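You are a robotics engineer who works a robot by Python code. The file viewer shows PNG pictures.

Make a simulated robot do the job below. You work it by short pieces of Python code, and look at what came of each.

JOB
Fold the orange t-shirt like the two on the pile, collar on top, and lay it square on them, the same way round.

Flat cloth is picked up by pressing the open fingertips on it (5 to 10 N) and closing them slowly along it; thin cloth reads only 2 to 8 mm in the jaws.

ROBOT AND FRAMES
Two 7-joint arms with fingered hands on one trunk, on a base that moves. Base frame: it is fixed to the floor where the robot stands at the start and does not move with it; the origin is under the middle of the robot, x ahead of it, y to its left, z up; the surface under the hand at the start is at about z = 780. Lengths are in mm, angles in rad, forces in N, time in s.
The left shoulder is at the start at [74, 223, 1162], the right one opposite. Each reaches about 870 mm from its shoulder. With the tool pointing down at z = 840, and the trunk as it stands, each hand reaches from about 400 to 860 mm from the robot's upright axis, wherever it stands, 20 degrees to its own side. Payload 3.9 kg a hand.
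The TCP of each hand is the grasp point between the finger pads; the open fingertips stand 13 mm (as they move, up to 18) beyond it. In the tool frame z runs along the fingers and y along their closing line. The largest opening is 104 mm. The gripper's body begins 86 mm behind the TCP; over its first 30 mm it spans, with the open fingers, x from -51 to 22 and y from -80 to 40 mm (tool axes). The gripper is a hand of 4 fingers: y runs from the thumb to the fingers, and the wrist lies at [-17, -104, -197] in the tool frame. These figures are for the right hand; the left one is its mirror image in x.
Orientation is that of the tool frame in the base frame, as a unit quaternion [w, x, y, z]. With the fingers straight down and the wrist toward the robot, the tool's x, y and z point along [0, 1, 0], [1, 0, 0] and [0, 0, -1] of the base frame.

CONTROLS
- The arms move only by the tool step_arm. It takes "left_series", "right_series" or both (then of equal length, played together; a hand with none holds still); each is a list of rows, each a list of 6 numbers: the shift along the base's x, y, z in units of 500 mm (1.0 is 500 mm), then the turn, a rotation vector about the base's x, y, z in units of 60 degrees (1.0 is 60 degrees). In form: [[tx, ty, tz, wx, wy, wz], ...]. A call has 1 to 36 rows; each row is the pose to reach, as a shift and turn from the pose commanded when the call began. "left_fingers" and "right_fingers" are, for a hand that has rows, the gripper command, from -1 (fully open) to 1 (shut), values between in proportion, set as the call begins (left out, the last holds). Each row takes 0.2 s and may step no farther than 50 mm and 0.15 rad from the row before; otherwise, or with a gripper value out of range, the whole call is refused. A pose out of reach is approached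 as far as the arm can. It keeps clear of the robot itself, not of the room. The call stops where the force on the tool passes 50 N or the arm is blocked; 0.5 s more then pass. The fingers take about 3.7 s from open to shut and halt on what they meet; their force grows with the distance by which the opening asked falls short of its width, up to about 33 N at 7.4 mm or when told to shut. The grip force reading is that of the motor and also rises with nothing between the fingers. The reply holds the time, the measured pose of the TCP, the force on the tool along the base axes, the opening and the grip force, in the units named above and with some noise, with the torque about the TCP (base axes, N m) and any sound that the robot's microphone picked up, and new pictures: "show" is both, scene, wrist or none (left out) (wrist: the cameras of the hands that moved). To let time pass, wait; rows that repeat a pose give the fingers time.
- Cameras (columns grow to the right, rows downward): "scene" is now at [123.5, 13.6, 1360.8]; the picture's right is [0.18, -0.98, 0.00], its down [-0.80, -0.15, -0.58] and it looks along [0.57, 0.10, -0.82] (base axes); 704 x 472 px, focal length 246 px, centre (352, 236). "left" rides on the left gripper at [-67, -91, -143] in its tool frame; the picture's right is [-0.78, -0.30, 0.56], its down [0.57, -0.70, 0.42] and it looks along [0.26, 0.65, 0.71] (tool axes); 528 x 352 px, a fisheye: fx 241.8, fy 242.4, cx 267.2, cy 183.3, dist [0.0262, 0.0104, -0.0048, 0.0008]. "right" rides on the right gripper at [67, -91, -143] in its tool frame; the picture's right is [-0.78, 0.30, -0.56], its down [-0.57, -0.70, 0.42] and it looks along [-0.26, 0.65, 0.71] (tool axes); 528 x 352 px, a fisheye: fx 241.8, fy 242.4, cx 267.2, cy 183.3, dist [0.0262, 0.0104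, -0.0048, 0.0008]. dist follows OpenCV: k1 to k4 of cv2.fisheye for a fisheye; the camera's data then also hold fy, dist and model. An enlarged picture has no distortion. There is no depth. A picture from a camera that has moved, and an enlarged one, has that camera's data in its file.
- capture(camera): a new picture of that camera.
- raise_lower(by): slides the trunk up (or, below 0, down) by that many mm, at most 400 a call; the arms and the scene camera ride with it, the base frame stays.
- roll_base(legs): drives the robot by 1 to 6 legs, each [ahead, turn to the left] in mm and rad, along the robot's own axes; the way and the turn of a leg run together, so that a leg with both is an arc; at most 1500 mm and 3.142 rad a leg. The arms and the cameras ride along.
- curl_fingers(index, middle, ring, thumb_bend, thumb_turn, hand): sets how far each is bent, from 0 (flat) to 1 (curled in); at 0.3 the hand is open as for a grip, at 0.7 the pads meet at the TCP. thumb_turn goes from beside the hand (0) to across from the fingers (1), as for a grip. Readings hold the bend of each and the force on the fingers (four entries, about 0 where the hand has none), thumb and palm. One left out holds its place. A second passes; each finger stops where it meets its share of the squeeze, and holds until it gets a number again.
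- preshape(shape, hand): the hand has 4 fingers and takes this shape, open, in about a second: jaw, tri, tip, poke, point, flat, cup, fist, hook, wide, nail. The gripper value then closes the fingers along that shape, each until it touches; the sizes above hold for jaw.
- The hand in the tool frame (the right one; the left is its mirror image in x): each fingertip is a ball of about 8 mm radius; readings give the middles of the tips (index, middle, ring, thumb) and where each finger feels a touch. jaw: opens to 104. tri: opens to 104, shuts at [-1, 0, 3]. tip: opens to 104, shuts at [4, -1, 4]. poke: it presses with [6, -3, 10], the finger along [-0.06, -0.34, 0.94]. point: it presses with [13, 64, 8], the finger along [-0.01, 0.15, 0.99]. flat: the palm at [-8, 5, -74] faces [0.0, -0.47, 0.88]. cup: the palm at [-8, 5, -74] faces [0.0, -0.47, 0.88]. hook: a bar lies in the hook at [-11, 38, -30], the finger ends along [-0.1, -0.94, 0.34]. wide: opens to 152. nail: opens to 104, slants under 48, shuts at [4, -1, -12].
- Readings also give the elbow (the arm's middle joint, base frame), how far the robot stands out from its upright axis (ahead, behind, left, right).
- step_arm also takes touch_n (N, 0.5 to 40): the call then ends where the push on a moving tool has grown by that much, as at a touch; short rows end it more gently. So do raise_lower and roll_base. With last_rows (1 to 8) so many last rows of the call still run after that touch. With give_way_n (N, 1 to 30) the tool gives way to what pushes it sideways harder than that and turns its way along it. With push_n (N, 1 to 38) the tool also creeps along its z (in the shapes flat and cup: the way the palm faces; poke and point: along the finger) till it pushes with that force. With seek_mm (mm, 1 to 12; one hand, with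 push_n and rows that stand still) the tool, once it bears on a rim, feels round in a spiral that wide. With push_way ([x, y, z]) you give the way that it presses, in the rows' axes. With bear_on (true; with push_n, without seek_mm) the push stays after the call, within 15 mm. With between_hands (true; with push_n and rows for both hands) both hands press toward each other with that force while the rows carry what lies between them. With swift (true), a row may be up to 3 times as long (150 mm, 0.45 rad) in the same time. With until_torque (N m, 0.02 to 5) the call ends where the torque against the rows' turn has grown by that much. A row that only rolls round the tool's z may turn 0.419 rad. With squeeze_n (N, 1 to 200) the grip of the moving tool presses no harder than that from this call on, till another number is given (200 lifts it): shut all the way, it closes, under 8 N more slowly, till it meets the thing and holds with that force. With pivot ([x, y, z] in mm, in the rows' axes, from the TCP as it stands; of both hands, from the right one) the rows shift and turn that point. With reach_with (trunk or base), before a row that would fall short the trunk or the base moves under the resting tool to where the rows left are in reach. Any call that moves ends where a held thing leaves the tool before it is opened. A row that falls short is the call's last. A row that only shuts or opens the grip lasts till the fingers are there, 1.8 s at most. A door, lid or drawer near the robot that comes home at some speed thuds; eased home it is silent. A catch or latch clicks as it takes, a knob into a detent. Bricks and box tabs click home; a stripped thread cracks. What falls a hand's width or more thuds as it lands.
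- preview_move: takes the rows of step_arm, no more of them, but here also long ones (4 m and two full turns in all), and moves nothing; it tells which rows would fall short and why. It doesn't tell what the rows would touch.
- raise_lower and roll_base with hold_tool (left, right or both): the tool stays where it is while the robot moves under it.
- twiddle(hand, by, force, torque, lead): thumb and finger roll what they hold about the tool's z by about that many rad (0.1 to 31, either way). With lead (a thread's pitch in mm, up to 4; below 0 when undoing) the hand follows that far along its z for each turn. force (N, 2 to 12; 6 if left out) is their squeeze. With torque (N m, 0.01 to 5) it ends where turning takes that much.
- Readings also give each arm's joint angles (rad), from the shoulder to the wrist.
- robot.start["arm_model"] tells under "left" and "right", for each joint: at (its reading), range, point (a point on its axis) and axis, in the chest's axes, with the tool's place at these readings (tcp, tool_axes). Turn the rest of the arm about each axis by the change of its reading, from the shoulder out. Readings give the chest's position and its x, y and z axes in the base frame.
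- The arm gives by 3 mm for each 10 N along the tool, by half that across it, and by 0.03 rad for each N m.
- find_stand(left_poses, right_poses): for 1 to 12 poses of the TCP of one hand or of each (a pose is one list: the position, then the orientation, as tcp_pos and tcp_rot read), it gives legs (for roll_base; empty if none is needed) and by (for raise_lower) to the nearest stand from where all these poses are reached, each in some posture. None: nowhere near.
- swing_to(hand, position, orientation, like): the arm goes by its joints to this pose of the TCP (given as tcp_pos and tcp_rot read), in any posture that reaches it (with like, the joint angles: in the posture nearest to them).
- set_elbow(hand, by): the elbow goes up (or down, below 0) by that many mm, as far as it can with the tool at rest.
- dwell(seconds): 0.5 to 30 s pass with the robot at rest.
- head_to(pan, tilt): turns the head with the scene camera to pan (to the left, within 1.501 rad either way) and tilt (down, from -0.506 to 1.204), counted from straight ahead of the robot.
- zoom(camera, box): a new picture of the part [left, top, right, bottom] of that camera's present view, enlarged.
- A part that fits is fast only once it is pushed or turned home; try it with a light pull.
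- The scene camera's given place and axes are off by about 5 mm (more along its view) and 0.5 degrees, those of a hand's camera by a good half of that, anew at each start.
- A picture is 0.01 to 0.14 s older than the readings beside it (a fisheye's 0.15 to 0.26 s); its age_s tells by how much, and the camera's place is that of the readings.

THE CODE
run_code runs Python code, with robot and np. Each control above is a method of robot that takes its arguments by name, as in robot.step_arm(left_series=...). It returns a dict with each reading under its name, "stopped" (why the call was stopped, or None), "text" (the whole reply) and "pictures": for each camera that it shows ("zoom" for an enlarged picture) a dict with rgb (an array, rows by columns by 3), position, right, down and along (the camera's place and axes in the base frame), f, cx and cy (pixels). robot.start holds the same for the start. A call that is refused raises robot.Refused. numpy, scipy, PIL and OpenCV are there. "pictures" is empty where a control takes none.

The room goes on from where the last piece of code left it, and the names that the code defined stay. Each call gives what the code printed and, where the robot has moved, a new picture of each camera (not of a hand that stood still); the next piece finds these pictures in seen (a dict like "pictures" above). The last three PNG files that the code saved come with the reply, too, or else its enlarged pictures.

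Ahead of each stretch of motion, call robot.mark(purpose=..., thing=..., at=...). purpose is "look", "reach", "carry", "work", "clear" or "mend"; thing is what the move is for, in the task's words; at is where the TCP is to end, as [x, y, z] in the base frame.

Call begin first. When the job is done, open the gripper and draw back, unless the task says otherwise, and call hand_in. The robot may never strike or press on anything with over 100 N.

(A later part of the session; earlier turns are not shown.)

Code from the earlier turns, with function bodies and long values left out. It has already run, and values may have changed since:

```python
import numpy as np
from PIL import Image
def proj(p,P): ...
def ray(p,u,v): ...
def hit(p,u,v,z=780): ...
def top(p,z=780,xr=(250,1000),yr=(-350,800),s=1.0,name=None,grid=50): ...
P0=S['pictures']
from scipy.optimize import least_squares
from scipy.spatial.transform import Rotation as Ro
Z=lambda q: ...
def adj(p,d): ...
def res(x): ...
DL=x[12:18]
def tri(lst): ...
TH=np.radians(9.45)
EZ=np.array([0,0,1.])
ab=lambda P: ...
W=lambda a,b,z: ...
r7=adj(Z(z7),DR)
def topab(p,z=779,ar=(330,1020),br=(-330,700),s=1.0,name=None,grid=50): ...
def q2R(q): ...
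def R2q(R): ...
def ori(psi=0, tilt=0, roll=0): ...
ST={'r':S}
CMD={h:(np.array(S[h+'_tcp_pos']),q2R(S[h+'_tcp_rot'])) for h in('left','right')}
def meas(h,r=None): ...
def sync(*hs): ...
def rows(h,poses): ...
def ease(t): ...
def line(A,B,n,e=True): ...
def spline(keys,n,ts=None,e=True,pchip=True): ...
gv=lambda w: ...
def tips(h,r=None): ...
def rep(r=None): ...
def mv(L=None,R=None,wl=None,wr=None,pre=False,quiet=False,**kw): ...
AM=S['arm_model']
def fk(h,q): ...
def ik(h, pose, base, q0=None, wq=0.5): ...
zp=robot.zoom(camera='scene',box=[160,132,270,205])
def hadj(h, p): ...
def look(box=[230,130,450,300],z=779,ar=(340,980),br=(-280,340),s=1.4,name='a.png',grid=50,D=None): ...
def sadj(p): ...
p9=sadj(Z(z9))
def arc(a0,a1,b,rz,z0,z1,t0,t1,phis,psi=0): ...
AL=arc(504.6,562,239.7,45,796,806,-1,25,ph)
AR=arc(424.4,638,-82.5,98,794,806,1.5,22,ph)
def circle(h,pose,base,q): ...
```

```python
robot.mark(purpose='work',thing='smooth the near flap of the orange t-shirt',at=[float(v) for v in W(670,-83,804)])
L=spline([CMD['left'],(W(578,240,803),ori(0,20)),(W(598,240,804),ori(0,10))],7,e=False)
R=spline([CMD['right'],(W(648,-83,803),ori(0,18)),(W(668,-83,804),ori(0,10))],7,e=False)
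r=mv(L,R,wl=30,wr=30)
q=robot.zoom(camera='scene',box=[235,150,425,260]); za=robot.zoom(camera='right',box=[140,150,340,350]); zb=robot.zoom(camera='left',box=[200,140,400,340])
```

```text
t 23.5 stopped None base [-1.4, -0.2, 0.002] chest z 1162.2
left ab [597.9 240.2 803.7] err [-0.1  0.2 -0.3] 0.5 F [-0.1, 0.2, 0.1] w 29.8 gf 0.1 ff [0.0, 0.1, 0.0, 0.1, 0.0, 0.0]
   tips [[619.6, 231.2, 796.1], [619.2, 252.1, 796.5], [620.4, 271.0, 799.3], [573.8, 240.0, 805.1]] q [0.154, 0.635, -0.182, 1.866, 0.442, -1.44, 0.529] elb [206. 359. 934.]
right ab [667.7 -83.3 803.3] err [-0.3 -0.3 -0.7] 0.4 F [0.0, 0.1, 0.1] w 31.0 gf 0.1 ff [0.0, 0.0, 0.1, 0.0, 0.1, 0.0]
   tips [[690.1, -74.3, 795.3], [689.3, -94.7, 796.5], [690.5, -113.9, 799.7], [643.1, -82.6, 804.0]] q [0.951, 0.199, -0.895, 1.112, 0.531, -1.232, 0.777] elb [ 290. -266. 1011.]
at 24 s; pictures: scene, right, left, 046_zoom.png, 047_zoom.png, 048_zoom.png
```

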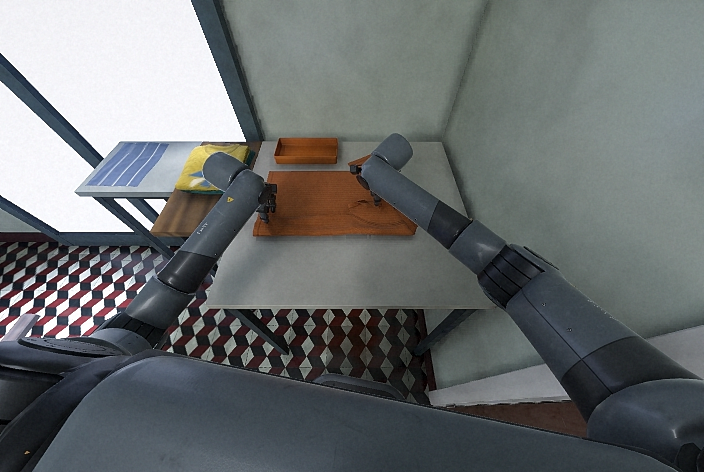

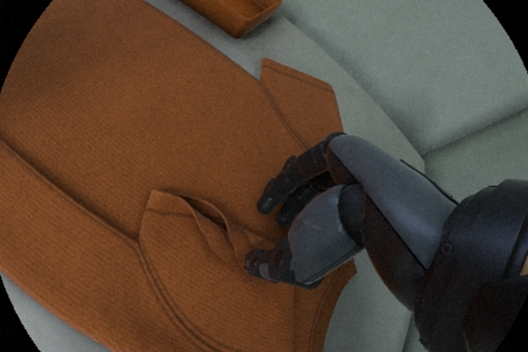

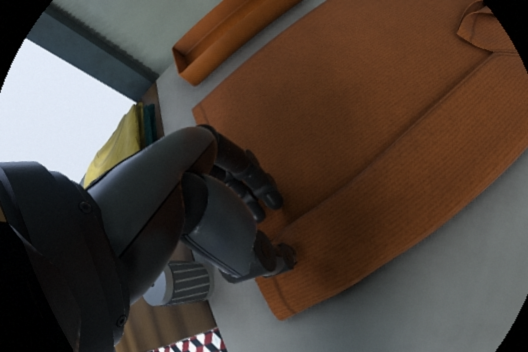

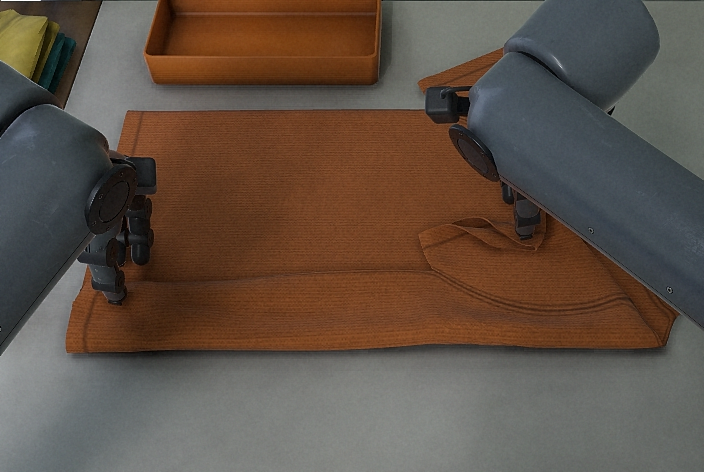

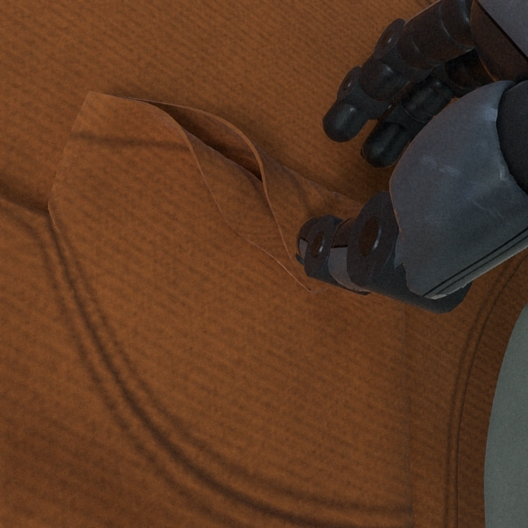

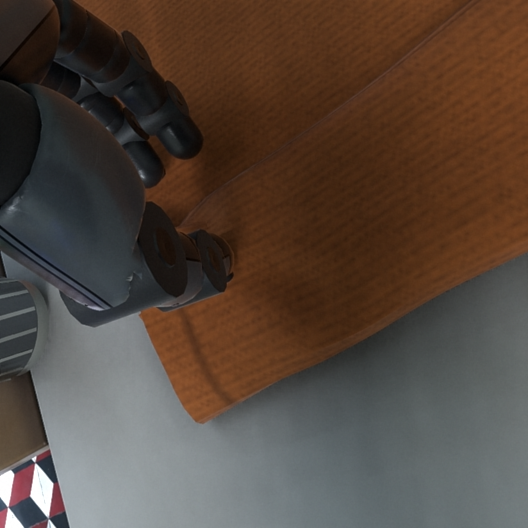

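```python
L=spline([CMD['left'],(W(615,240,812),ori(0,5)),(W(640,240,850),ori(0,0)),(W(655,235,890),ori(0,0))],12)
R=spline([CMD['right'],(W(700,-86,802),ori(0,2)),(W(724,-86,806),ori(0,-3)),(W(738,-84,840),ori(0,-7)),(W(735,-80,890),ori(0,-8))],12)
mv(L,R,pre=True)
r=mv(L,R,wl=38,wr=38)
p=look(z=783)
import os; print(sorted(os.listdir('.')))
```

```text
every row is in reach
left fingertips at the last pose, as now bent (base frame): [[632.0, 335.0, 886.0], [628.0, 354.0, 886.0], [625.0, 374.0, 890.0], [584.0, 335.0, 887.0]]
right fingertips at the last pose, as now bent (base frame): [[760.0, 54.0, 889.0], [763.0, 35.0, 890.0], [766.0, 15.0, 893.0], [715.0, 38.0, 883.0]]
t 26.4 stopped None base [-1.4, -0.2, 0.002] chest z 1160.8
left ab [654.9 235.1 890.4] err [-0.1  0.1  0.4] 0.3 F [0.0, 0.2, 0.4] w 36.2 gf 0.0 ff [0.0, 0.0, 0.0, 0.1, 0.0, 0.0]
   tips [[682.1, 226.3, 887.2], [680.8, 246.1, 885.9], [681.3, 267.0, 890.2], [628.5, 234.9, 886.9]] q [0.297, 0.66, -0.141, 1.868, 0.421, -1.433, 0.531] elb [246. 355. 950.]
right ab [735.5 -80.3 889. ] err [ 0.5 -0.3 -1. ] 0.4 F [0.1, 0.0, 0.0] w 37.4 gf 0.0 ff [0.1, 0.0, 0.1, 0.0, 0.0, 0.0]
   tips [[762.5, -71.1, 888.7], [763.1, -91.1, 889.9], [762.7, -111.9, 892.0], [708.0, -81.1, 881.5]] q [1.035, 0.23, -0.895, 1.124, 0.368, -1.072, 0.866] elb [ 304. -271. 1033.]
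['.link', '.mark', '.new', '.shown', 'a.png', 'b.png', 'c.png', 'now.json', 'pics', 'printed.txt', 't_left.png', 't_right.png', 't_scene.png']
at 26 s; pictures: scene, right, left, a.png
```

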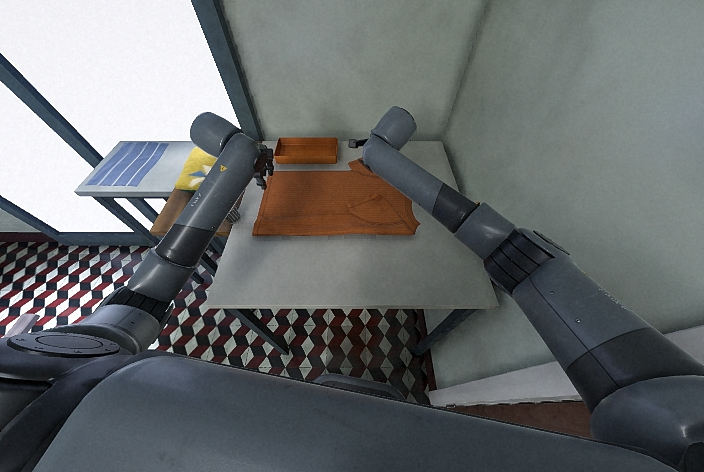

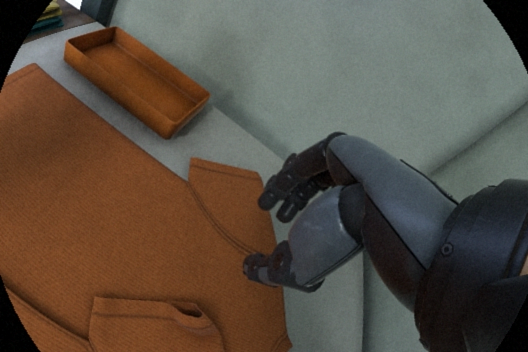

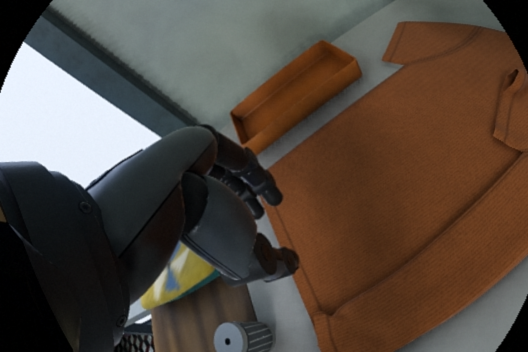

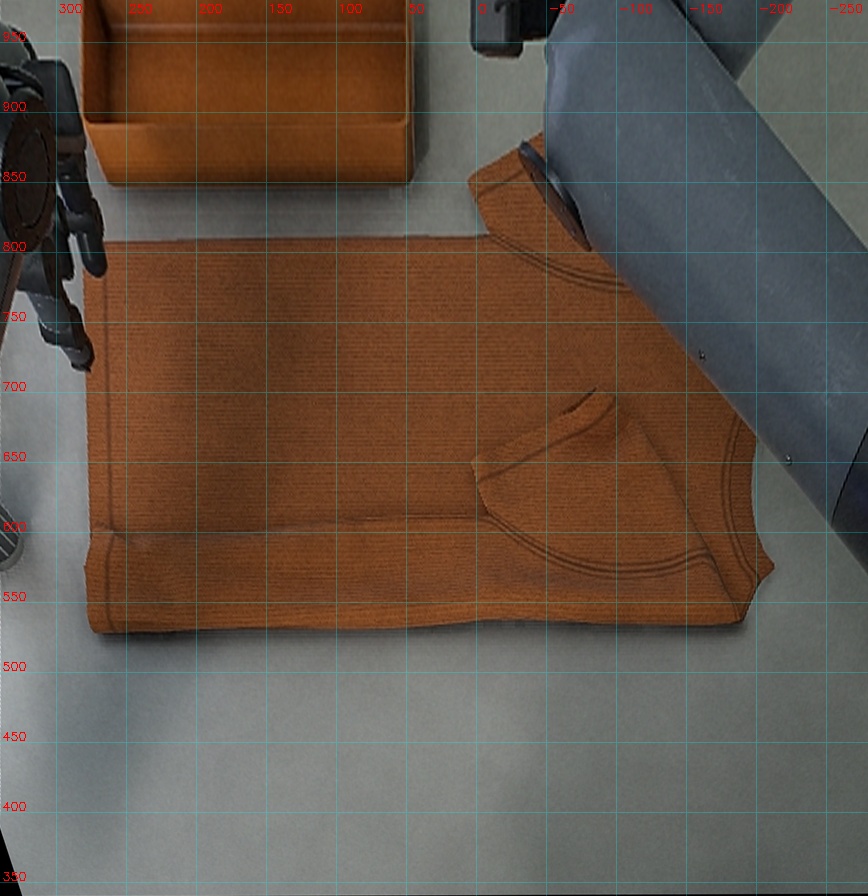

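```python
print(sorted(os.listdir('pics')))
c=robot.capture(camera='right')
q=robot.zoom(camera='left',box=[420,230,528,352])
im=Image.fromarray(P0['left']['rgb']).crop((420,240,528,352)).resize((648,672),Image.BICUBIC); im.save('b.png')
f=[n for n in sorted(os.listdir('pics')) if 'right' in n]; print(f)
im=Image.open('pics/'+f[1]); print(im.info)
im.crop((0,200,200,352)).resize((800,608),Image.BICUBIC).save('c.png')
```

```text
['000_left.json', '000_left.png', '000_right.json', '000_right.png', '000_scene.json', '000_scene.png', '001_left.json', '001_left.png', '001_right.json', '001_right.png', '001_scene.json', '001_scene.png', '002_zoom.json', '002_zoom.png', '003_zoom.json', '003_zoom.png', '004_zoom.json', '004_zoom.png', '005_zoom.json', '005_zoom.png', '006_zoom.json', '006_zoom.png', '007_zoom.json', '007_zoom.png', '008_zoom.json', '008_zoom.png', '009_zoom.json', '009_zoom.png', '010_zoom.json', '010_zoom.png', '011_zoom.json', '011_zoom.png', '012_zoom.json', '012_zoom.png', '014_left.json', '014_left.png', '014_right.json', '014_right.png', '014_scene.json', '014_scene.png', '015_zoom.json', '015_zoom.png', '017_left.json', '017_left.png', '017_right.json', '017_right.png', '017_scene.json', '017_scene.png', '018_zoom.json', '018_zoom.png', '021_left.json', '021_left.png', '021_right.json', '021_right.png', '021_scene.json', '021_scene.png', '022_zoom.json', '022_zoom.png', '023_zoom.json', '023_zoom.png', '026_zoom.json', '026_zoom.png', '027_zoom.json', '027_zoom.png', '028_left.json', '028_left.png', '028_right.json', '028_right.png', '028_scene.json', '028_scene.png', '029_zoom.json', '029_zoom.png', '031_zoom.json', '031_zoom.png', '032_left.json', '032_left.png', '032_right.json', '032_right.png', '032_scene.json', '032_scene.png', '035_left.json', '035_left.png',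 '035_right.json', '035_right.png', '035_scene.json', '035_scene.png', '036_zoom.json', '036_zoom.png', '037_zoom.json', '037_zoom.png', '038_zoom.json', '038_zoom.png', '040_zoom.json', '040_zoom.png', '041_zoom.json', '041_zoom.png', '042_zoom.json', '042_zoom.png', '043_left.json', '043_left.png', '043_right.json', '043_right.png', '043_scene.json', '043_scene.png', '044_zoom.json', '044_zoom.png', '046_zoom.json', '046_zoom.png', '047_zoom.json', '047_zoom.png', '048_zoom.json', '048_zoom.png', '049_left.json', '049_left.png', '049_right.json', '049_right.png', '049_scene.json', '049_scene.png', '052_zoom.json', '052_zoom.png', '053_left.json', '053_left.png', '053_right.json', '053_right.png', '053_scene.json', '053_scene.png']
['000_right.json', '000_right.png', '001_right.json', '001_right.png', '014_right.json', '014_right.png', '017_right.json', '017_right.png', '021_right.json', '021_right.png', '028_right.json', '028_right.png', '032_right.json', '032_right.png', '035_right.json', '035_right.png', '043_right.json', '043_right.png', '049_right.json', '049_right.png', '053_right.json', '053_right.png', '054_right.json', '054_right.png']
{}
at 26 s; pictures: b.png, c.png
```

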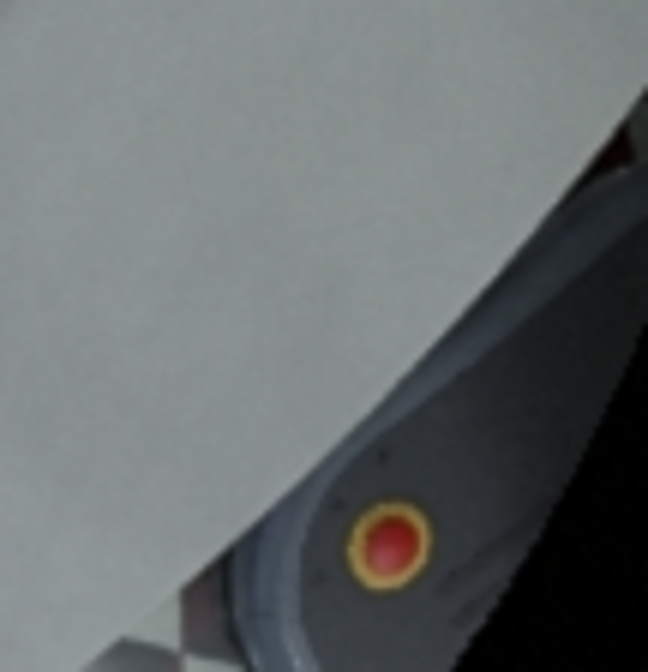

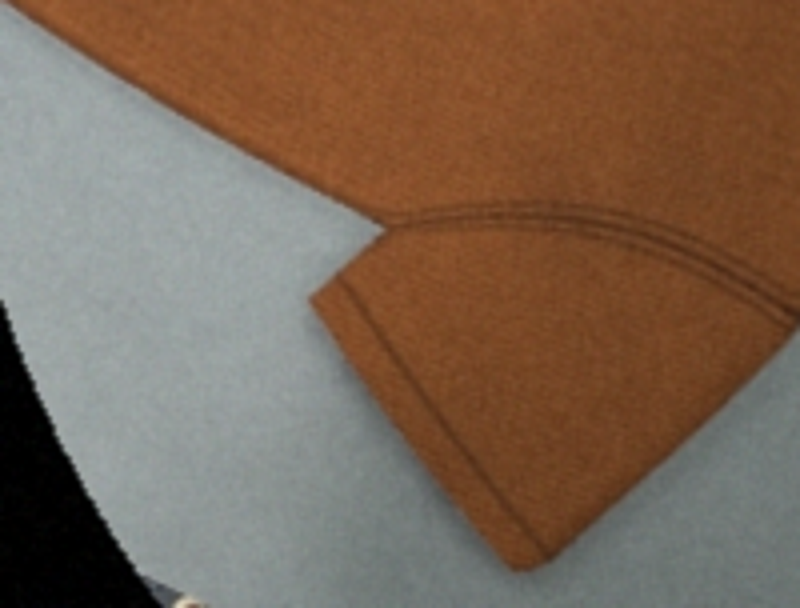

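```python
import json
def load(n):
    d=json.load(open('pics/'+n+'.json')); d={k:(np.array(v) if isinstance(v,list) else v) for k,v in d.items()}; d['rgb']=np.array(Image.open('pics/'+n+'.png').convert('RGB')); return d
r17=load('017_right'); print({k:v for k,v in r17.items() if k!='rgb'})
r17a=hadj('right',r17); l0=adj(P0['left'],DL)
P,e=tri([(r17a,53.5,332),(l0,485,331)]); print(P,e)
zb_=P[2]-25
ims=[top(p,z=zb_,xr=(0,400),yr=(-300,300),s=1.2) for p in(r17a,l0,p9)]
for i,p in enumerate((r17a,l0,p9)): top(p,z=zb_,xr=(0,400),yr=(-300,300),s=1.2,name='abc'[i]+'.png')
```

```text
{'position': array([328.3,  37.5, 957.5]), 'right': array([ 0.4184, -0.7172,  0.5572]), 'down': array([-0.6003, -0.6788, -0.423 ]), 'along': array([ 0.6816, -0.1574, -0.7146]), 'f': 241.8, 'cx': 267.2, 'cy': 183.3, 'fy': 242.4, 'dist': array([ 0.0262,  0.0104, -0.0048,  0.0008]), 'model': 'fisheye', 'age_s': 0.224}
[144.94479394 111.5680376  242.3978661 ] [0.2, 0.2]
at 26 s; pictures: a.png, b.png, c.png
```

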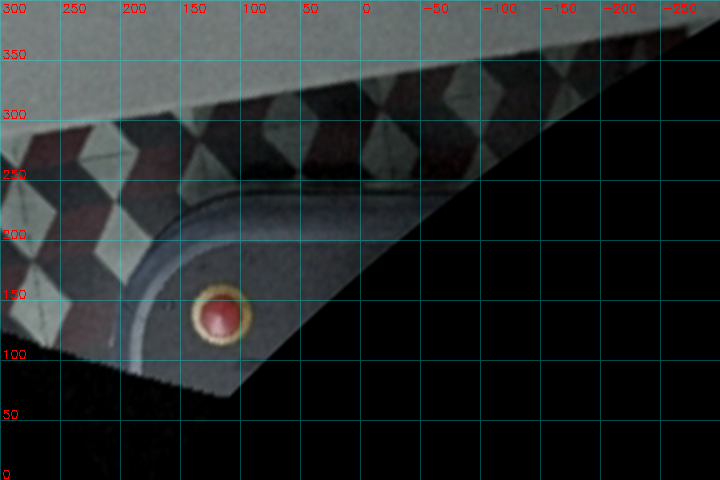

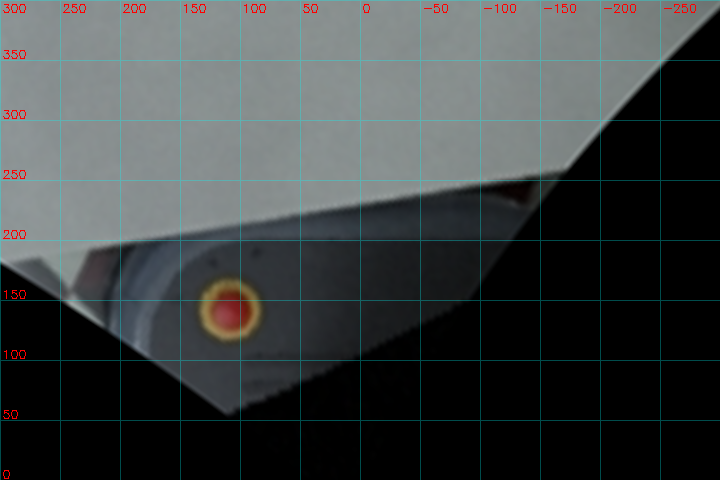

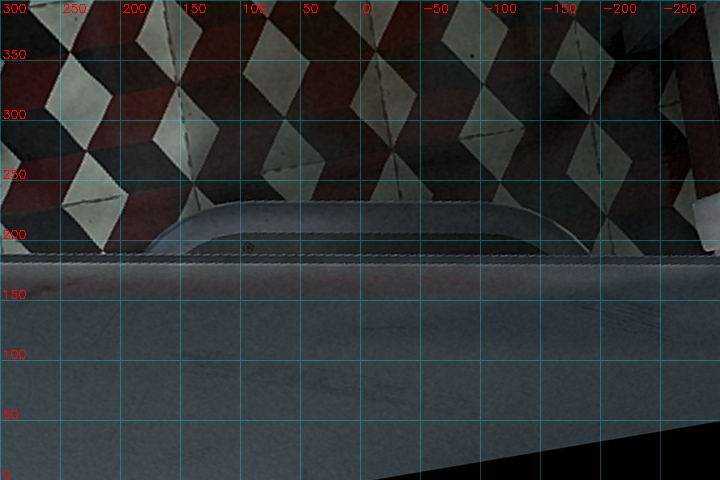

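```python
pp=sadj(Z(zp)); 
l43=hadj('left',load('043_left')); l53=hadj('left',load('053_left'))
topab(pp,z=805,ar=(660,980),br=(330,620),s=2.5,grid=20,name='a.png')
topab(l43,z=805,ar=(660,980),br=(330,620),s=2.5,grid=20,name='b.png')
topab(r7,z=805,ar=(660,980),br=(330,620),s=2.5,grid=20,name='c.png');
```

```text
at 26 s; pictures: a.png, b.png, c.png
```

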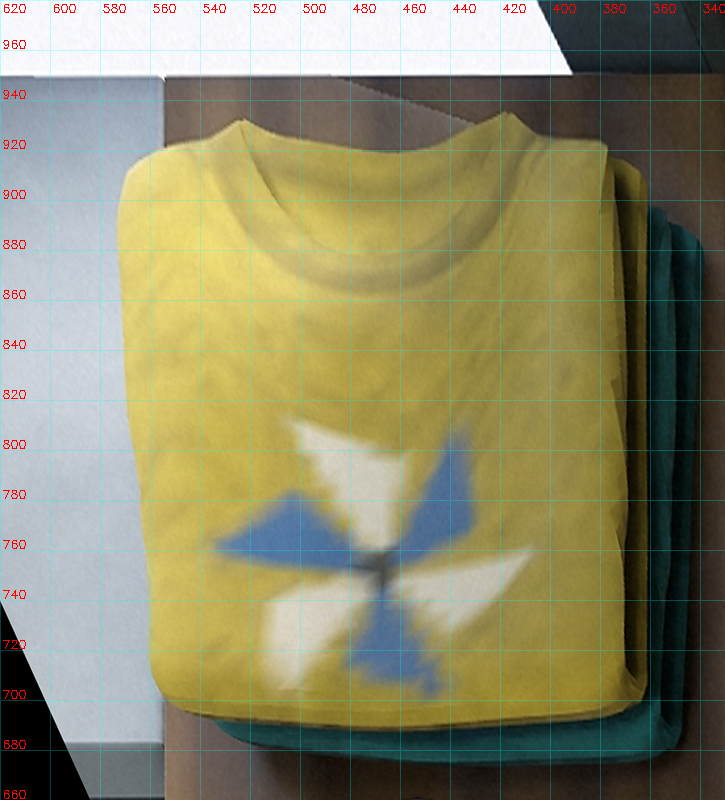

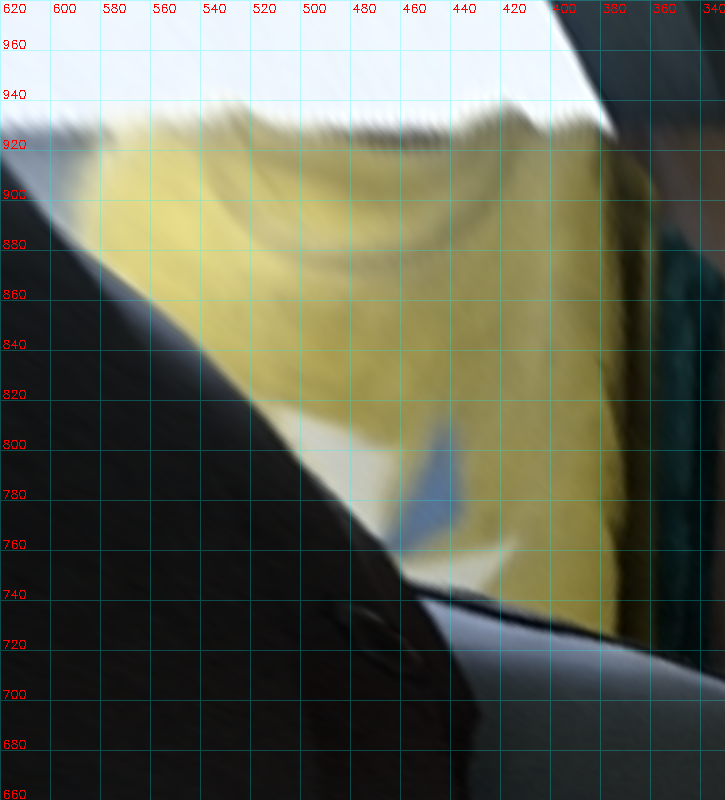

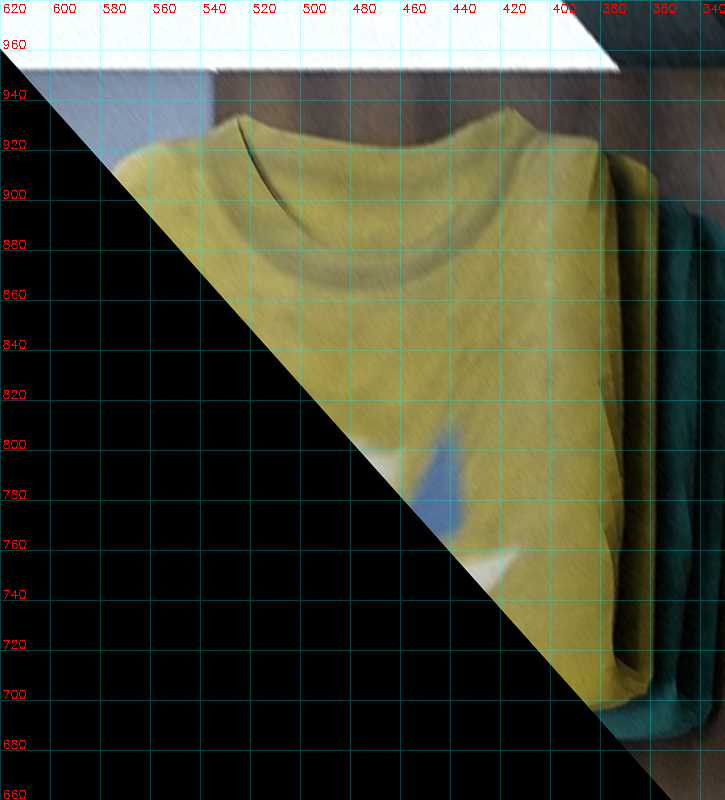

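```python
def ik2(h,pose,base,q0,sw=35):
    Rb=Ro.from_rotvec(EZ*(TH+np.radians(base[2]))); c=W(base[0],base[1],base[3])
    p=Rb.inv().apply(pose[0]-c); R=(Rb.inv()*pose[1]).as_matrix(); rg=np.array(AM[h]['range']); sg=1 if h=='left' else -1
    q0=np.clip(np.array(q0,float),rg[:,0]+.031,rg[:,1]-.031)
    def swv(pts):
        s,el,w=pts[1],pts[3],pts[5]; n=(w-s)/np.linalg.norm(w-s); d=np.array([0,0,-1.]); d-=n*(d@n); d/=np.linalg.norm(d); o=np.cross(d,n)*(-sg)
        return np.degrees(np.arctan2((el-s)@o,(el-s)@d))
    def f(q):
        a,b,pts=fk(h,q); return np.r_[a-p,200*Ro.from_matrix(b@R.T).as_rotvec(),0.02*(swv(pts)-sw),0.05*(q-q0)]
    s=least_squares(f,q0,bounds=(rg[:,0]+.03,rg[:,1]-.03),max_nfev=40); pts0=fk(h,s.x)[2]; pts=[ab(Rb.apply(v)+c) for v in pts0]
    return s.x,float(np.linalg.norm(s.fun[:6])),pts,swv(pts0)
def test(base,LP,RP,sw=35):
    print('base',base)
    for h,ps in(('left',LP),('right',RP)):
        q=[0.6,0.4,-0.4,1.5,0.3,-1.3,0.6]
        for p in ps:
            q,e,pts,s=ik2(h,(W(*p[:3]),ori(*p[3:])),base,q,sw)
            print(' ',h[0],p,np.round(q,2),'e',round(e,1),'sw',round(s),'elb',np.round(pts[3]),'wr',np.round(pts[5]),'d',round(np.linalg.norm(pts[5]-pts[1])))
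print(ik2('left',meas('left'),(0,0,-9.45,1161),ST['r']['left_joint angles'])[2:])
FL=[(789,243,795,0),(720,243,804,0,-25),(660,243,804,0,0)];FR=[(876,-78,795,0),(750,-78,900,0,-12),(630,-78,804,0,-25),(550,-78,804,0,0)]
HLp=[(558,-173,795,-70),(558,20,965,-80,-10),(558,205,810,-85,-22),(558,260,812,-85,0)]
HRp=[(708,-173,795,70),(708,20,965,80,10),(708,205,810,85,22),(708,260,812,85,0)]
PLp=[(565,60,800,65),(565,150,1060,65)];PRp=[(700,60,800,105),(700,150,1060,105)]
DLp=[(920,535,1060,-25,-35),(800,535,930,-25,-20),(715,535,830,-25,0)];DRp=[(920,400,1060,15,-35),(800,400,930,15,-20),(715,400,830,15,0)]
test((105,120,8,1161),FL+HLp+PLp,FR+HRp+PRp)
test((105,120,25,1230),DLp,DRp)
```

```text
([array([  94.03902441,  139.85800616, 1161.1       ]), array([ 111.34374588,  207.17411013, 1162.00485446]), array([ 143.41814805,  253.55260348, 1096.05913375]), array([245.44300079, 351.42939171, 948.21947821]), array([347.80961121, 310.51301941, 973.17238485]), array([ 550.2768147 ,  250.92474493, 1086.9703596 ]), array([ 583.446183  ,  251.19309218, 1043.06932321])], np.float64(35.00368708882468))
base (105, 120, 8, 1161)
  l (789, 243, 795, 0) [ 0.76  0.24 -0.74  1.22  0.28 -1.12  0.73] e 0.0 sw 35 elb [367. 403. 972.] wr [684. 260. 992.] d 563
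  l (720, 243, 804, 0, -25) [ 0.36  0.41 -0.83  1.65 -0.37 -0.88  1.1 ] e 0.0 sw 35 elb [258. 454. 913.] wr [542. 260. 938.] d 461
  l (660, 243, 804, 0, 0) [ 0.43  0.41 -0.78  1.83  0.14 -1.34  0.83] e 0.0 sw 35 elb [278. 456. 923.] wr [ 555.  260. 1001.] d 445
  l (558, -173, 795, -70) [ 1.1  -0.22 -1.32  1.12  0.86 -0.86  0.22] e 0.0 sw 56 elb [ 391.  249. 1025.] wr [538. -69. 992.] d 591
  l (558, 20, 965, -80, -10) [ 0.76  0.25 -0.75  1.99  1.03 -1.36 -0.16] e 0.0 sw 37 elb [366. 405. 971.] wr [ 551.  158. 1140.] d 439
  l (558, 205, 810, -85, -22) [ 0.24  0.49 -0.41  1.91  1.43 -1.3  -0.99] e 0.0 sw 35 elb [226. 483. 915.] wr [560. 376. 953.] d 462
  l (558, 260, 812, -85, 0) [ 0.32  0.5  -0.44  1.98  1.14 -1.54 -0.81] e 0.0 sw 35 elb [246. 487. 924.] wr [ 566.  366. 1009.] d 444
  l (565, 60, 800, 65) [ 0.4  -0.37 -0.94  1.25 -0.51 -1.98  1.91] e 13.7 sw 1 elb [267. 232. 924.] wr [498. -16. 991.] d 533
  l (565, 150, 1060, 65) [ 0.35 -0.37 -0.77  1.9  -1.   -1.98  1.21] e 93.2 sw -4 elb [261. 235. 920.] wr [ 438.  102. 1182.] d 381
  r (876, -78, 795, 0) [ 0.67  0.51 -0.42  1.12  0.41 -1.03  0.51] e 0.0 sw 35 elb [ 430. -168.  983.] wr [772. -95. 992.] d 581
  r (750, -78, 900, 0, -12) [ 0.22  0.6  -0.24  1.99  0.19 -1.28  0.64] e 0.0 sw 35 elb [ 318. -231.  932.] wr [ 607.  -95. 1071.] d 408
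  r (630, -78, 804, 0, -25) [-0.37  0.56 -0.36  2.15 -0.45 -0.75  0.97] e 0.0 sw 35 elb [ 141. -243.  921.] wr [452. -95. 938.] d 339
  r (550, -78, 804, 0, 0) [-0.37  0.59 -0.32  2.4   0.02 -1.3   0.69] e 0.0 sw 35 elb [ 144. -251.  925.] wr [ 446.  -95. 1001.] d 296
  r (708, -173, 795, 70) [ 0.28  0.85 -0.09  1.52  1.41 -1.37 -0.99] e 0.1 sw 52 elb [ 335. -286.  986.] wr [ 688. -277.  992.] d 540
  r (708, 20, 965, 80, 10) [ 0.71  0.59 -0.22  1.74  1.16 -1.81 -0.53] e 0.0 sw 35 elb [ 438. -189. 1005.] wr [ 713.  -51. 1177.] d 496
  r (708, 205, 810, 85, 22) [ 0.92  0.19 -0.71  1.18  0.88 -1.51 -0.52] e 0.0 sw 37 elb [ 459.  -51. 1006.] wr [ 723.  180. 1031.] d 585
  r (708, 260, 812, 85, 0) [ 0.82  0.22 -0.64  1.27  1.03 -1.23 -0.6 ] e 0.0 sw 35 elb [445. -69. 984.] wr [ 716.  155. 1009.] d 574
  r (700, 60, 800, 105) [ 0.61  0.46 -0.34  1.42  1.25 -1.61 -1.18] e 0.0 sw 35 elb [ 415. -162.  965.] wr [743. -36. 997.] d 555
  r (700, 150, 1060, 105) [ 1.06  0.44 -0.29  1.49  1.44 -1.85 -0.71] e 0.0 sw 35 elb [ 494. -114. 1071.] wr [ 743.   54. 1257.] d 546
base (105, 120, 25, 1230)
  l (920, 535, 1060, -25, -35) [ 1.36  0.23 -0.36  0.36  1.57 -0.59 -1.06] e 55.0 sw 35 elb [ 363.  460. 1207.] wr [ 688.  587. 1159.] d 643
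  l (800, 535, 930, -25, -20) [ 1.23  0.27 -0.5   0.36  1.57 -0.82 -1.05] e 0.3 sw 35 elb [ 348.  475. 1169.] wr [ 657.  620. 1079.] d 643
  l (715, 535, 830, -25, 0) [ 0.91  0.32 -0.54  0.81  1.07 -0.98 -0.62] e 0.0 sw 35 elb [ 295.  494. 1085.] wr [ 627.  594. 1027.] d 625
  r (920, 400, 1060, 15, -35) [ 1.06  0.23 -0.68  0.85 -0.28 -0.83  1.21] e 0.0 sw 35 elb [ 514.   69. 1113.] wr [ 733.  333. 1161.] d 595
  r (800, 400, 930, 15, -20) [ 0.8   0.21 -0.78  1.17 -0.19 -1.09  1.19] e 0.0 sw 35 elb [ 478.   39. 1045.] wr [ 645.  341. 1079.] d 557
  r (715, 400, 830, 15, 0) [ 0.76  0.16 -0.86  1.14  0.09 -1.22  1.16] e 0.0 sw 35 elb [ 462.   46. 1033.] wr [ 618.  357. 1027.] d 569
at 26 s; pictures: none, as the robot has not moved
```

```python
q=robot.zoom(camera='scene',box=[0,200,230,380])
s17=load('017_scene'); Image.fromarray(s17['rgb']).crop((0,220,220,380)).resize((880,640),Image.BICUBIC).save('a.png')
Image.fromarray(Z(q)['rgb']).save('b.png')
test((120,140,3,1161),FL+HLp,FR+HRp)
PLp=[(560,60,800,45),(560,60,800,60),(600,200,1060,10)];PRp=[(705,60,800,120),(720,120,1060,70)]
test((120,140,3,1230),PLp,PRp)
DLp=[(890,540,1040,-25,-45),(800,540,930,-25,-20),(715,540,830,-25,0)];DRp=[(890,395,1040,25,-45),(800,395,930,25,-20),(715,395,830,25,0)]
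test((120,140,18,1161),DLp,DRp)
```

```text
base (120, 140, 3, 1161)
  l (789, 243, 795, 0) [ 0.65  0.32 -0.7   1.39  0.22 -1.19  0.78] e 0.0 sw 35 elb [381. 427. 954.] wr [684. 260. 992.] d 534
  l (720, 243, 804, 0, -25) [ 0.27  0.46 -0.81  1.76 -0.43 -0.94  1.15] e 0.0 sw 35 elb [275. 477. 909.] wr [542. 260. 938.] d 436
  l (660, 243, 804, 0, 0) [ 0.34  0.47 -0.76  1.93  0.09 -1.39  0.89] e 0.0 sw 35 elb [296. 477. 918.] wr [ 555.  260. 1001.] d 418
  l (558, -173, 795, -70) [ 1.08 -0.16 -1.34  1.2   0.79 -0.88  0.34] e 0.0 sw 57 elb [ 423.  261. 1021.] wr [538. -69. 992.] d 580
  l (558, 20, 965, -80, -10) [ 0.71  0.3  -0.75  2.08  0.96 -1.36 -0.07] e 0.0 sw 37 elb [393. 418. 963.] wr [ 551.  158. 1140.] d 416
  l (558, 205, 810, -85, -22) [ 0.11  0.52 -0.36  2.04  1.38 -1.26 -0.94] e 0.0 sw 35 elb [233. 503. 910.] wr [560. 376. 953.] d 433
  l (558, 260, 812, -85, 0) [ 0.19  0.54 -0.39  2.1   1.1  -1.53 -0.75] e 0.0 sw 35 elb [256. 506. 917.] wr [ 566.  366. 1009.] d 413
  r (876, -78, 795, 0) [ 0.72  0.47 -0.47  1.1   0.43 -1.02  0.49] e 0.0 sw 35 elb [ 428. -159.  986.] wr [772. -95. 992.] d 584
  r (750, -78, 900, 0, -12) [ 0.26  0.59 -0.3   1.99  0.21 -1.26  0.62] e 0.0 sw 35 elb [ 313. -222.  932.] wr [ 607.  -95. 1071.] d 411
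  r (630, -78, 804, 0, -25) [-0.34  0.57 -0.39  2.14 -0.4  -0.73  0.91] e 0.0 sw 35 elb [ 134. -228.  920.] wr [452. -95. 938.] d 342
  r (550, -78, 804, 0, 0) [-0.34  0.6  -0.35  2.39  0.05 -1.29  0.64] e 0.0 sw 35 elb [ 137. -235.  924.] wr [ 446.  -95. 1001.] d 299
  r (708, -173, 795, 70) [ 0.37  0.89 -0.23  1.48  1.48 -1.33 -1.02] e 0.1 sw 57 elb [ 335. -284. 1001.] wr [ 688. -277.  992.] d 546
  r (708, 20, 965, 80, 10) [ 0.75  0.55 -0.27  1.73  1.17 -1.82 -0.56] e 0.0 sw 35 elb [ 434. -181. 1005.] wr [ 713.  -51. 1177.] d 498
  r (708, 205, 810, 85, 22) [ 0.91  0.13 -0.72  1.19  0.85 -1.53 -0.55] e 0.0 sw 35 elb [ 453.  -43. 1001.] wr [ 723.  180. 1031.] d 583
  r (708, 260, 812, 85, 0) [ 0.83  0.17 -0.68  1.29  1.03 -1.24 -0.62] e 0.0 sw 35 elb [441. -64. 983.] wr [ 716.  155. 1009.] d 573
base (120, 140, 3, 1230)
  l (560, 60, 800, 45) [ 0.62 -0.02 -1.32  1.43  0.04 -1.92  2.11] e 0.0 sw 35 elb [354. 324. 997.] wr [474.  -2. 997.] d 522
  l (560, 60, 800, 60) [ 0.48 -0.22 -1.12  1.23 -0.2  -1.98  2.14] e 0.0 sw 15 elb [313. 274. 987.] wr [493. -22. 997.] d 547
  l (600, 200, 1060, 10) [ 0.37 -0.28 -0.54  2.08 -0.53 -1.98  0.47] e 0.0 sw -7 elb [299. 270. 982.] wr [ 494.  198. 1257.] d 352
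  r (705, 60, 800, 120) [ 0.77  0.36 -0.54  1.03  1.33 -1.59 -1.59] e 0.0 sw 41 elb [ 439. -123. 1056.] wr [772. -22. 997.] d 608
  r (720, 120, 1060, 70) [ 0.81  0.46 -0.37  1.75  1.1  -1.6  -0.28] e 0.0 sw 35 elb [ 448. -152. 1077.] wr [ 700.   16. 1257.] d 493
base (120, 140, 18, 1161)
  l (890, 540, 1040, -25, -45) [ 1.13  0.47 -0.22  0.74  1.65 -0.76 -1.02] e 0.0 sw 35 elb [ 372.  526. 1093.] wr [ 704.  645. 1105.] d 632
  l (800, 540, 930, -25, -20) [ 0.83  0.53 -0.3   1.19  1.17 -0.98 -0.52] e 0.0 sw 35 elb [ 318.  547. 1023.] wr [ 657.  625. 1079.] d 587
  l (715, 540, 830, -25, 0) [ 0.66  0.51 -0.34  1.34  0.93 -1.21 -0.39] e 0.0 sw 35 elb [283. 542. 982.] wr [ 627.  599. 1027.] d 563
  r (890, 395, 1040, 25, -45) [ 0.93  0.24 -0.67  1.17 -0.37 -0.71  1.12] e 0.0 sw 35 elb [ 506.   23. 1012.] wr [ 704.  290. 1105.] d 551
  r (800, 395, 930, 25, -20) [ 0.84  0.21 -0.75  1.36 -0.   -1.1   0.91] e 0.0 sw 35 elb [488.  20. 988.] wr [ 657.  310. 1079.] d 532
  r (715, 395, 830, 25, 0) [ 0.79  0.15 -0.85  1.35  0.2  -1.3   0.91] e 0.0 sw 35 elb [471.  29. 972.] wr [ 627.  336. 1027.] d 541
at 26 s; pictures: a.png, b.png
```

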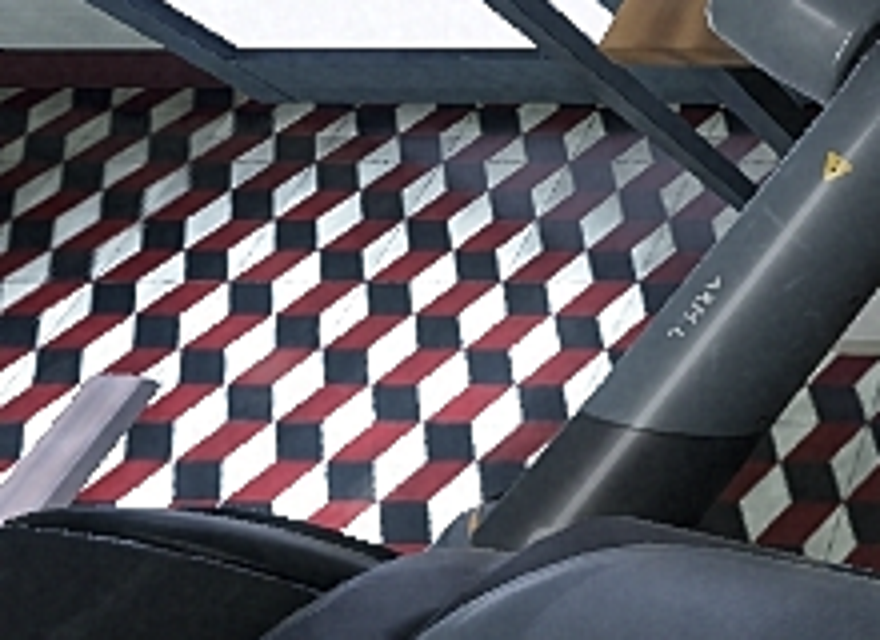

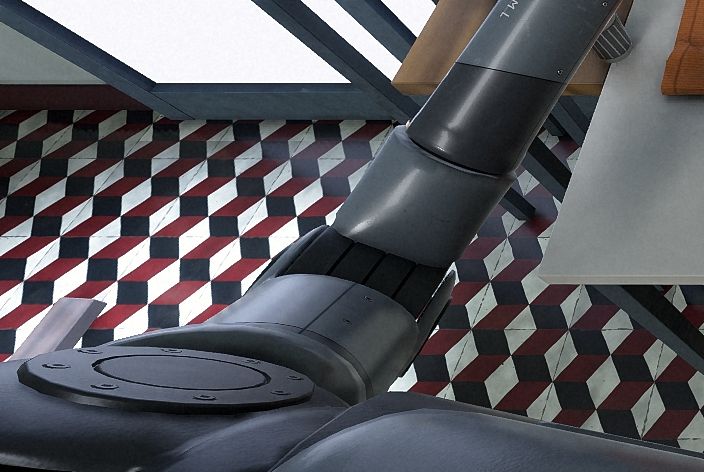

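```python
zc0=sadj(Z(q))
robot.mark(purpose='reach',thing='far hem corner and far sleeve of the orange t-shirt',at=[float(v) for v in W(876,-78,795)])
r=robot.roll_base(legs=[[0,0.6]]); ST['r']=r; sync(); rep(r); print(r['text'])
```

```text
t 28.5 stopped None base [-2.3, -2.1, 0.594] chest z 1160.8
left ab [411.1 561.1 889.6] err [0. 0. 0.] 0.0 F [-0.1, 0.2, -0.1] w 36.2 gf 0.0 ff [0.0, 0.1, 0.1, 0.0, 0.1, 0.0]
   tips [[438.6, 569.1, 886.4], [426.4, 584.8, 885.1], [415.0, 602.3, 889.3], [389.4, 546.1, 886.1]] q [0.297, 0.658, -0.143, 1.868, 0.419, -1.431, 0.532] elb [  4. 431. 950.]
right ab [654.3 345.  888.9] err [0. 0. 0.] 0.0 F [0.0, -0.1, -0.1] w 37.4 gf 0.1 ff [0.0, 0.1, 0.1, 0.1, 0.1, 0.0]
   tips [[671.5, 367.8, 888.9], [683.2, 351.5, 890.1], [694.5, 334.1, 892.1], [632.1, 329.0, 881.2]] q [1.03, 0.234, -0.895, 1.133, 0.358, -1.07, 0.871] elb [ 403.  -56. 1032.]
clock: 28.5
left_tcp_pos: [313.4, 621.0, 889.6]
left_tcp_rot: [-0.001, 0.392, 0.92, 0.0]
left_contact_force: [-0.1, 0.2, -0.1]
left_ft_torque: [-0.01, -0.02, -0.02]
left_grip_width: 36.2
left_gripper_force: 0.0
left_shape: jaw
left_bend: [0.55, 0.56, 0.55, 0.58, 1.0]
left_finger forces: [0.0, 0.1, 0.1, 0.0, 0.1, 0.0]
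left_fingertips: [[-8.9, 27.2, 3.2], [10.9, 26.0, 4.5], [31.8, 26.5, 0.3], [-0.1, -26.4, 3.5]]
left_joint angles: [0.297, 0.658, -0.143, 1.868, 0.419, -1.431, 0.532]
left_elbow: [-67.1, 426.0, 950.2]
right_tcp_pos: [588.8, 447.7, 888.9]
right_tcp_rot: [0.028, 0.391, 0.918, 0.067]
right_contact_force: [0.0, -0.1, -0.1]
right_ft_torque: [0.01, -0.01, 0.01]
right_grip_width: 37.4
right_gripper_force: 0.1
right_shape: jaw
right_bend: [0.55, 0.55, 0.56, 0.57, 1.0]
right_finger forces: [0.0, 0.1, 0.1, 0.1, 0.1, 0.0]
right_fingertips: [[9.1, 26.8, 3.9], [-10.9, 27.4, 2.8], [-31.7, 27.2, 0.7], [-0.6, -28.2, 3.7]]
right_joint angles: [1.03, 0.234, -0.895, 1.133, 0.358, -1.07, 0.871]
right_elbow: [406.9, 11.2, 1031.8]
trunk travel left (down, up): [-614.0, 326.0]
robot x, y, heading: [-2.3, -2.1, 0.594]
stands out: [800.0, 240.0, 470.0, 300.0]
chest position: [0.7, 0.0, 1160.8]
chest axes: [[0.8283, 0.5602, -0.0003], [-0.5602, 0.8283, 0.0005], [0.0005, -0.0002, 1.0]]
head pan, tilt: [0.182, 0.953]
at 29 s; pictures: scene, right, left
```

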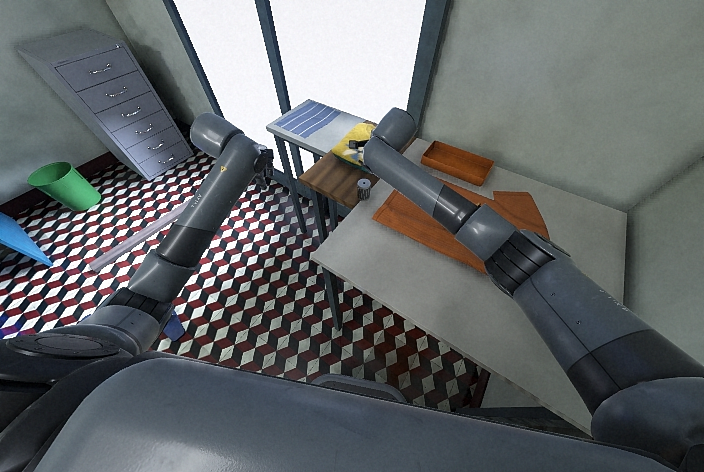

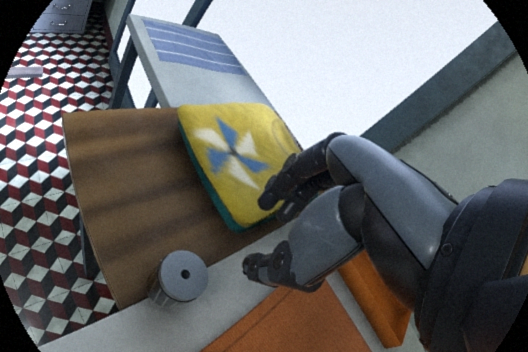

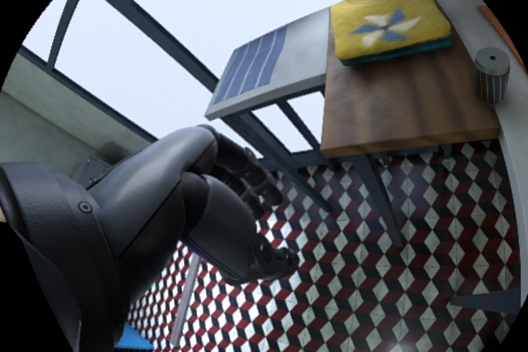

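```python
sc=sadj(seen['scene']); print('blue',np.round(ab(hit(sc,180,335,0))),'leg',np.round(ab(hit(sc,339,330,0))),'corner',np.round(ab(hit(sc,310,257,775))))
lv=hadj('left',seen['left']); rv=hadj('right',seen['right'])
print('can top',[np.round(ab(v),1) if i==0 else v for i,v in enumerate(tri([(lv,492,58),(rv,185,273),(sc,364,183)]))])
print('star',[np.round(ab(v),1) if i==0 else v for i,v in enumerate(tri([(lv,385,27),(rv,232,154),(pp,301,288)]))])
topab(rv,z=807,ar=(660,980),br=(330,620),s=2.5,grid=20,name='a.png')
q=robot.zoom(camera='left',box=[320,0,470,90]); zl_p=hadj('left',Z(q)); Image.fromarray(zl_p['rgb']).save('b.png')
topab(zl_p,z=800,ar=(660,980),br=(330,620),s=2.5,grid=20,name='c.png');
```

```text
blue [-133.  987.    0.] leg [358. 311.   0.] corner [327. 347. 775.]
can top [array([602.4, 349.3, 835.5]), [1.5, 2.4, 2.1]]
star [array([745. , 462.6, 815.1]), [1.0, 1.5, 2.0]]
at 29 s; pictures: a.png, b.png, c.png
```

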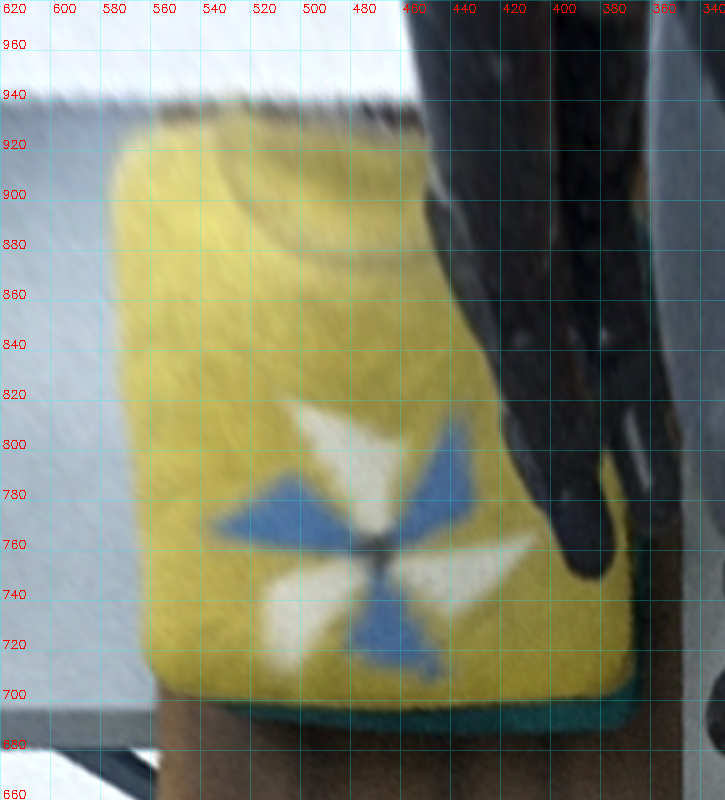

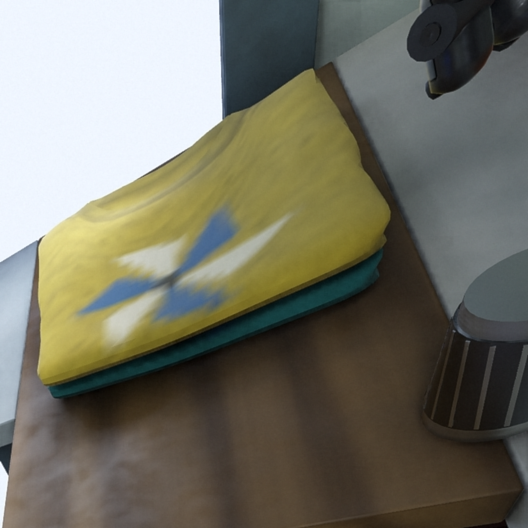

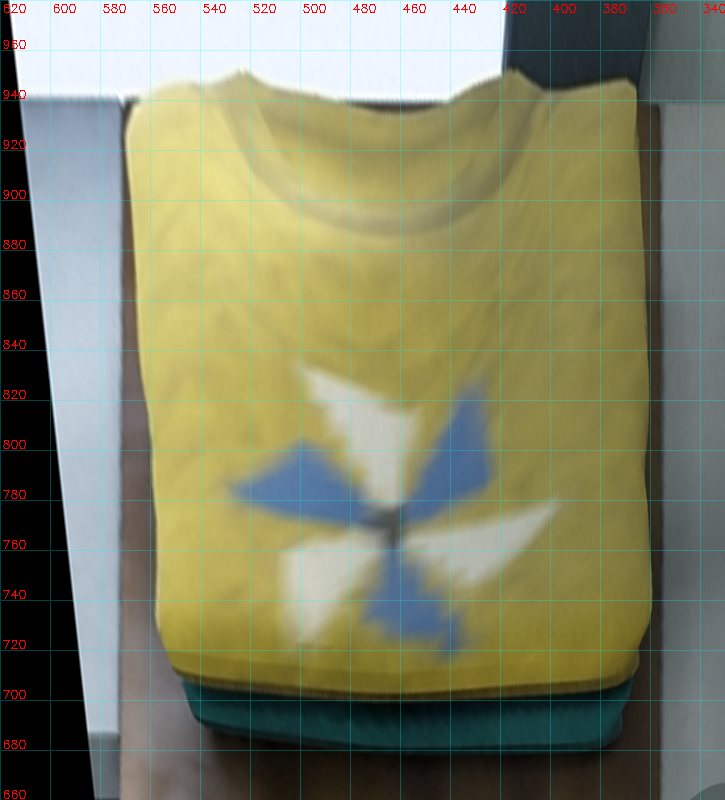

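```python
r=robot.roll_base(legs=[[0,0.405],[178,0],[0,-0.78]]); ST['r']=r; sync(); rep(r); print(r['text'].split('trunk travel')[1])
b=r['robot x, y, heading']; print(np.round(ab(np.array([b[0],b[1],0]))),np.degrees(b[2]-TH))
```

```text
t 33.4 stopped None base [98.6, 152.4, 0.233] chest z 1160.7
left ab [706.2 508.1 889.3] err [0. 0. 0.] 0.0 F [0.0, 0.4, 0.1] w 36.2 gf 0.0 ff [0.1, 0.0, 0.0, 0.0, 0.0, 0.0]
   tips [[734.7, 505.7, 886.1], [730.1, 525.1, 884.9], [724.7, 545.2, 889.0], [680.5, 502.0, 885.8]] q [0.297, 0.658, -0.143, 1.866, 0.419, -1.431, 0.531] elb [280. 532. 950.]
right ab [855.2 219.1 889. ] err [0. 0. 0.] 0.0 F [-0.3, 0.1, 0.1] w 37.4 gf 0.0 ff [0.0, 0.0, 0.1, 0.0, 0.0, 0.0]
   tips [[879.4, 234.2, 889.0], [884.5, 214.8, 890.2], [888.8, 194.5, 892.2], [828.7, 212.2, 881.3]] q [1.03, 0.23, -0.894, 1.131, 0.356, -1.068, 0.871] elb [ 476.  -65. 1032.]
 left (down, up): [-614.0, 326.0]
robot x, y, heading: [98.6, 152.4, 0.233]
stands out: [800.0, 240.0, 470.0, 300.0]
chest position: [97.2, 150.2, 1160.7]
chest axes: [[0.9746, 0.2241, -0.0001], [-0.2241, 0.9746, -0.0005], [0.0, 0.0005, 1.0]]
head pan, tilt: [0.182, 0.953]
[122. 134.   0.] 3.899916626548183
at 33 s; pictures: scene, right, left
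```

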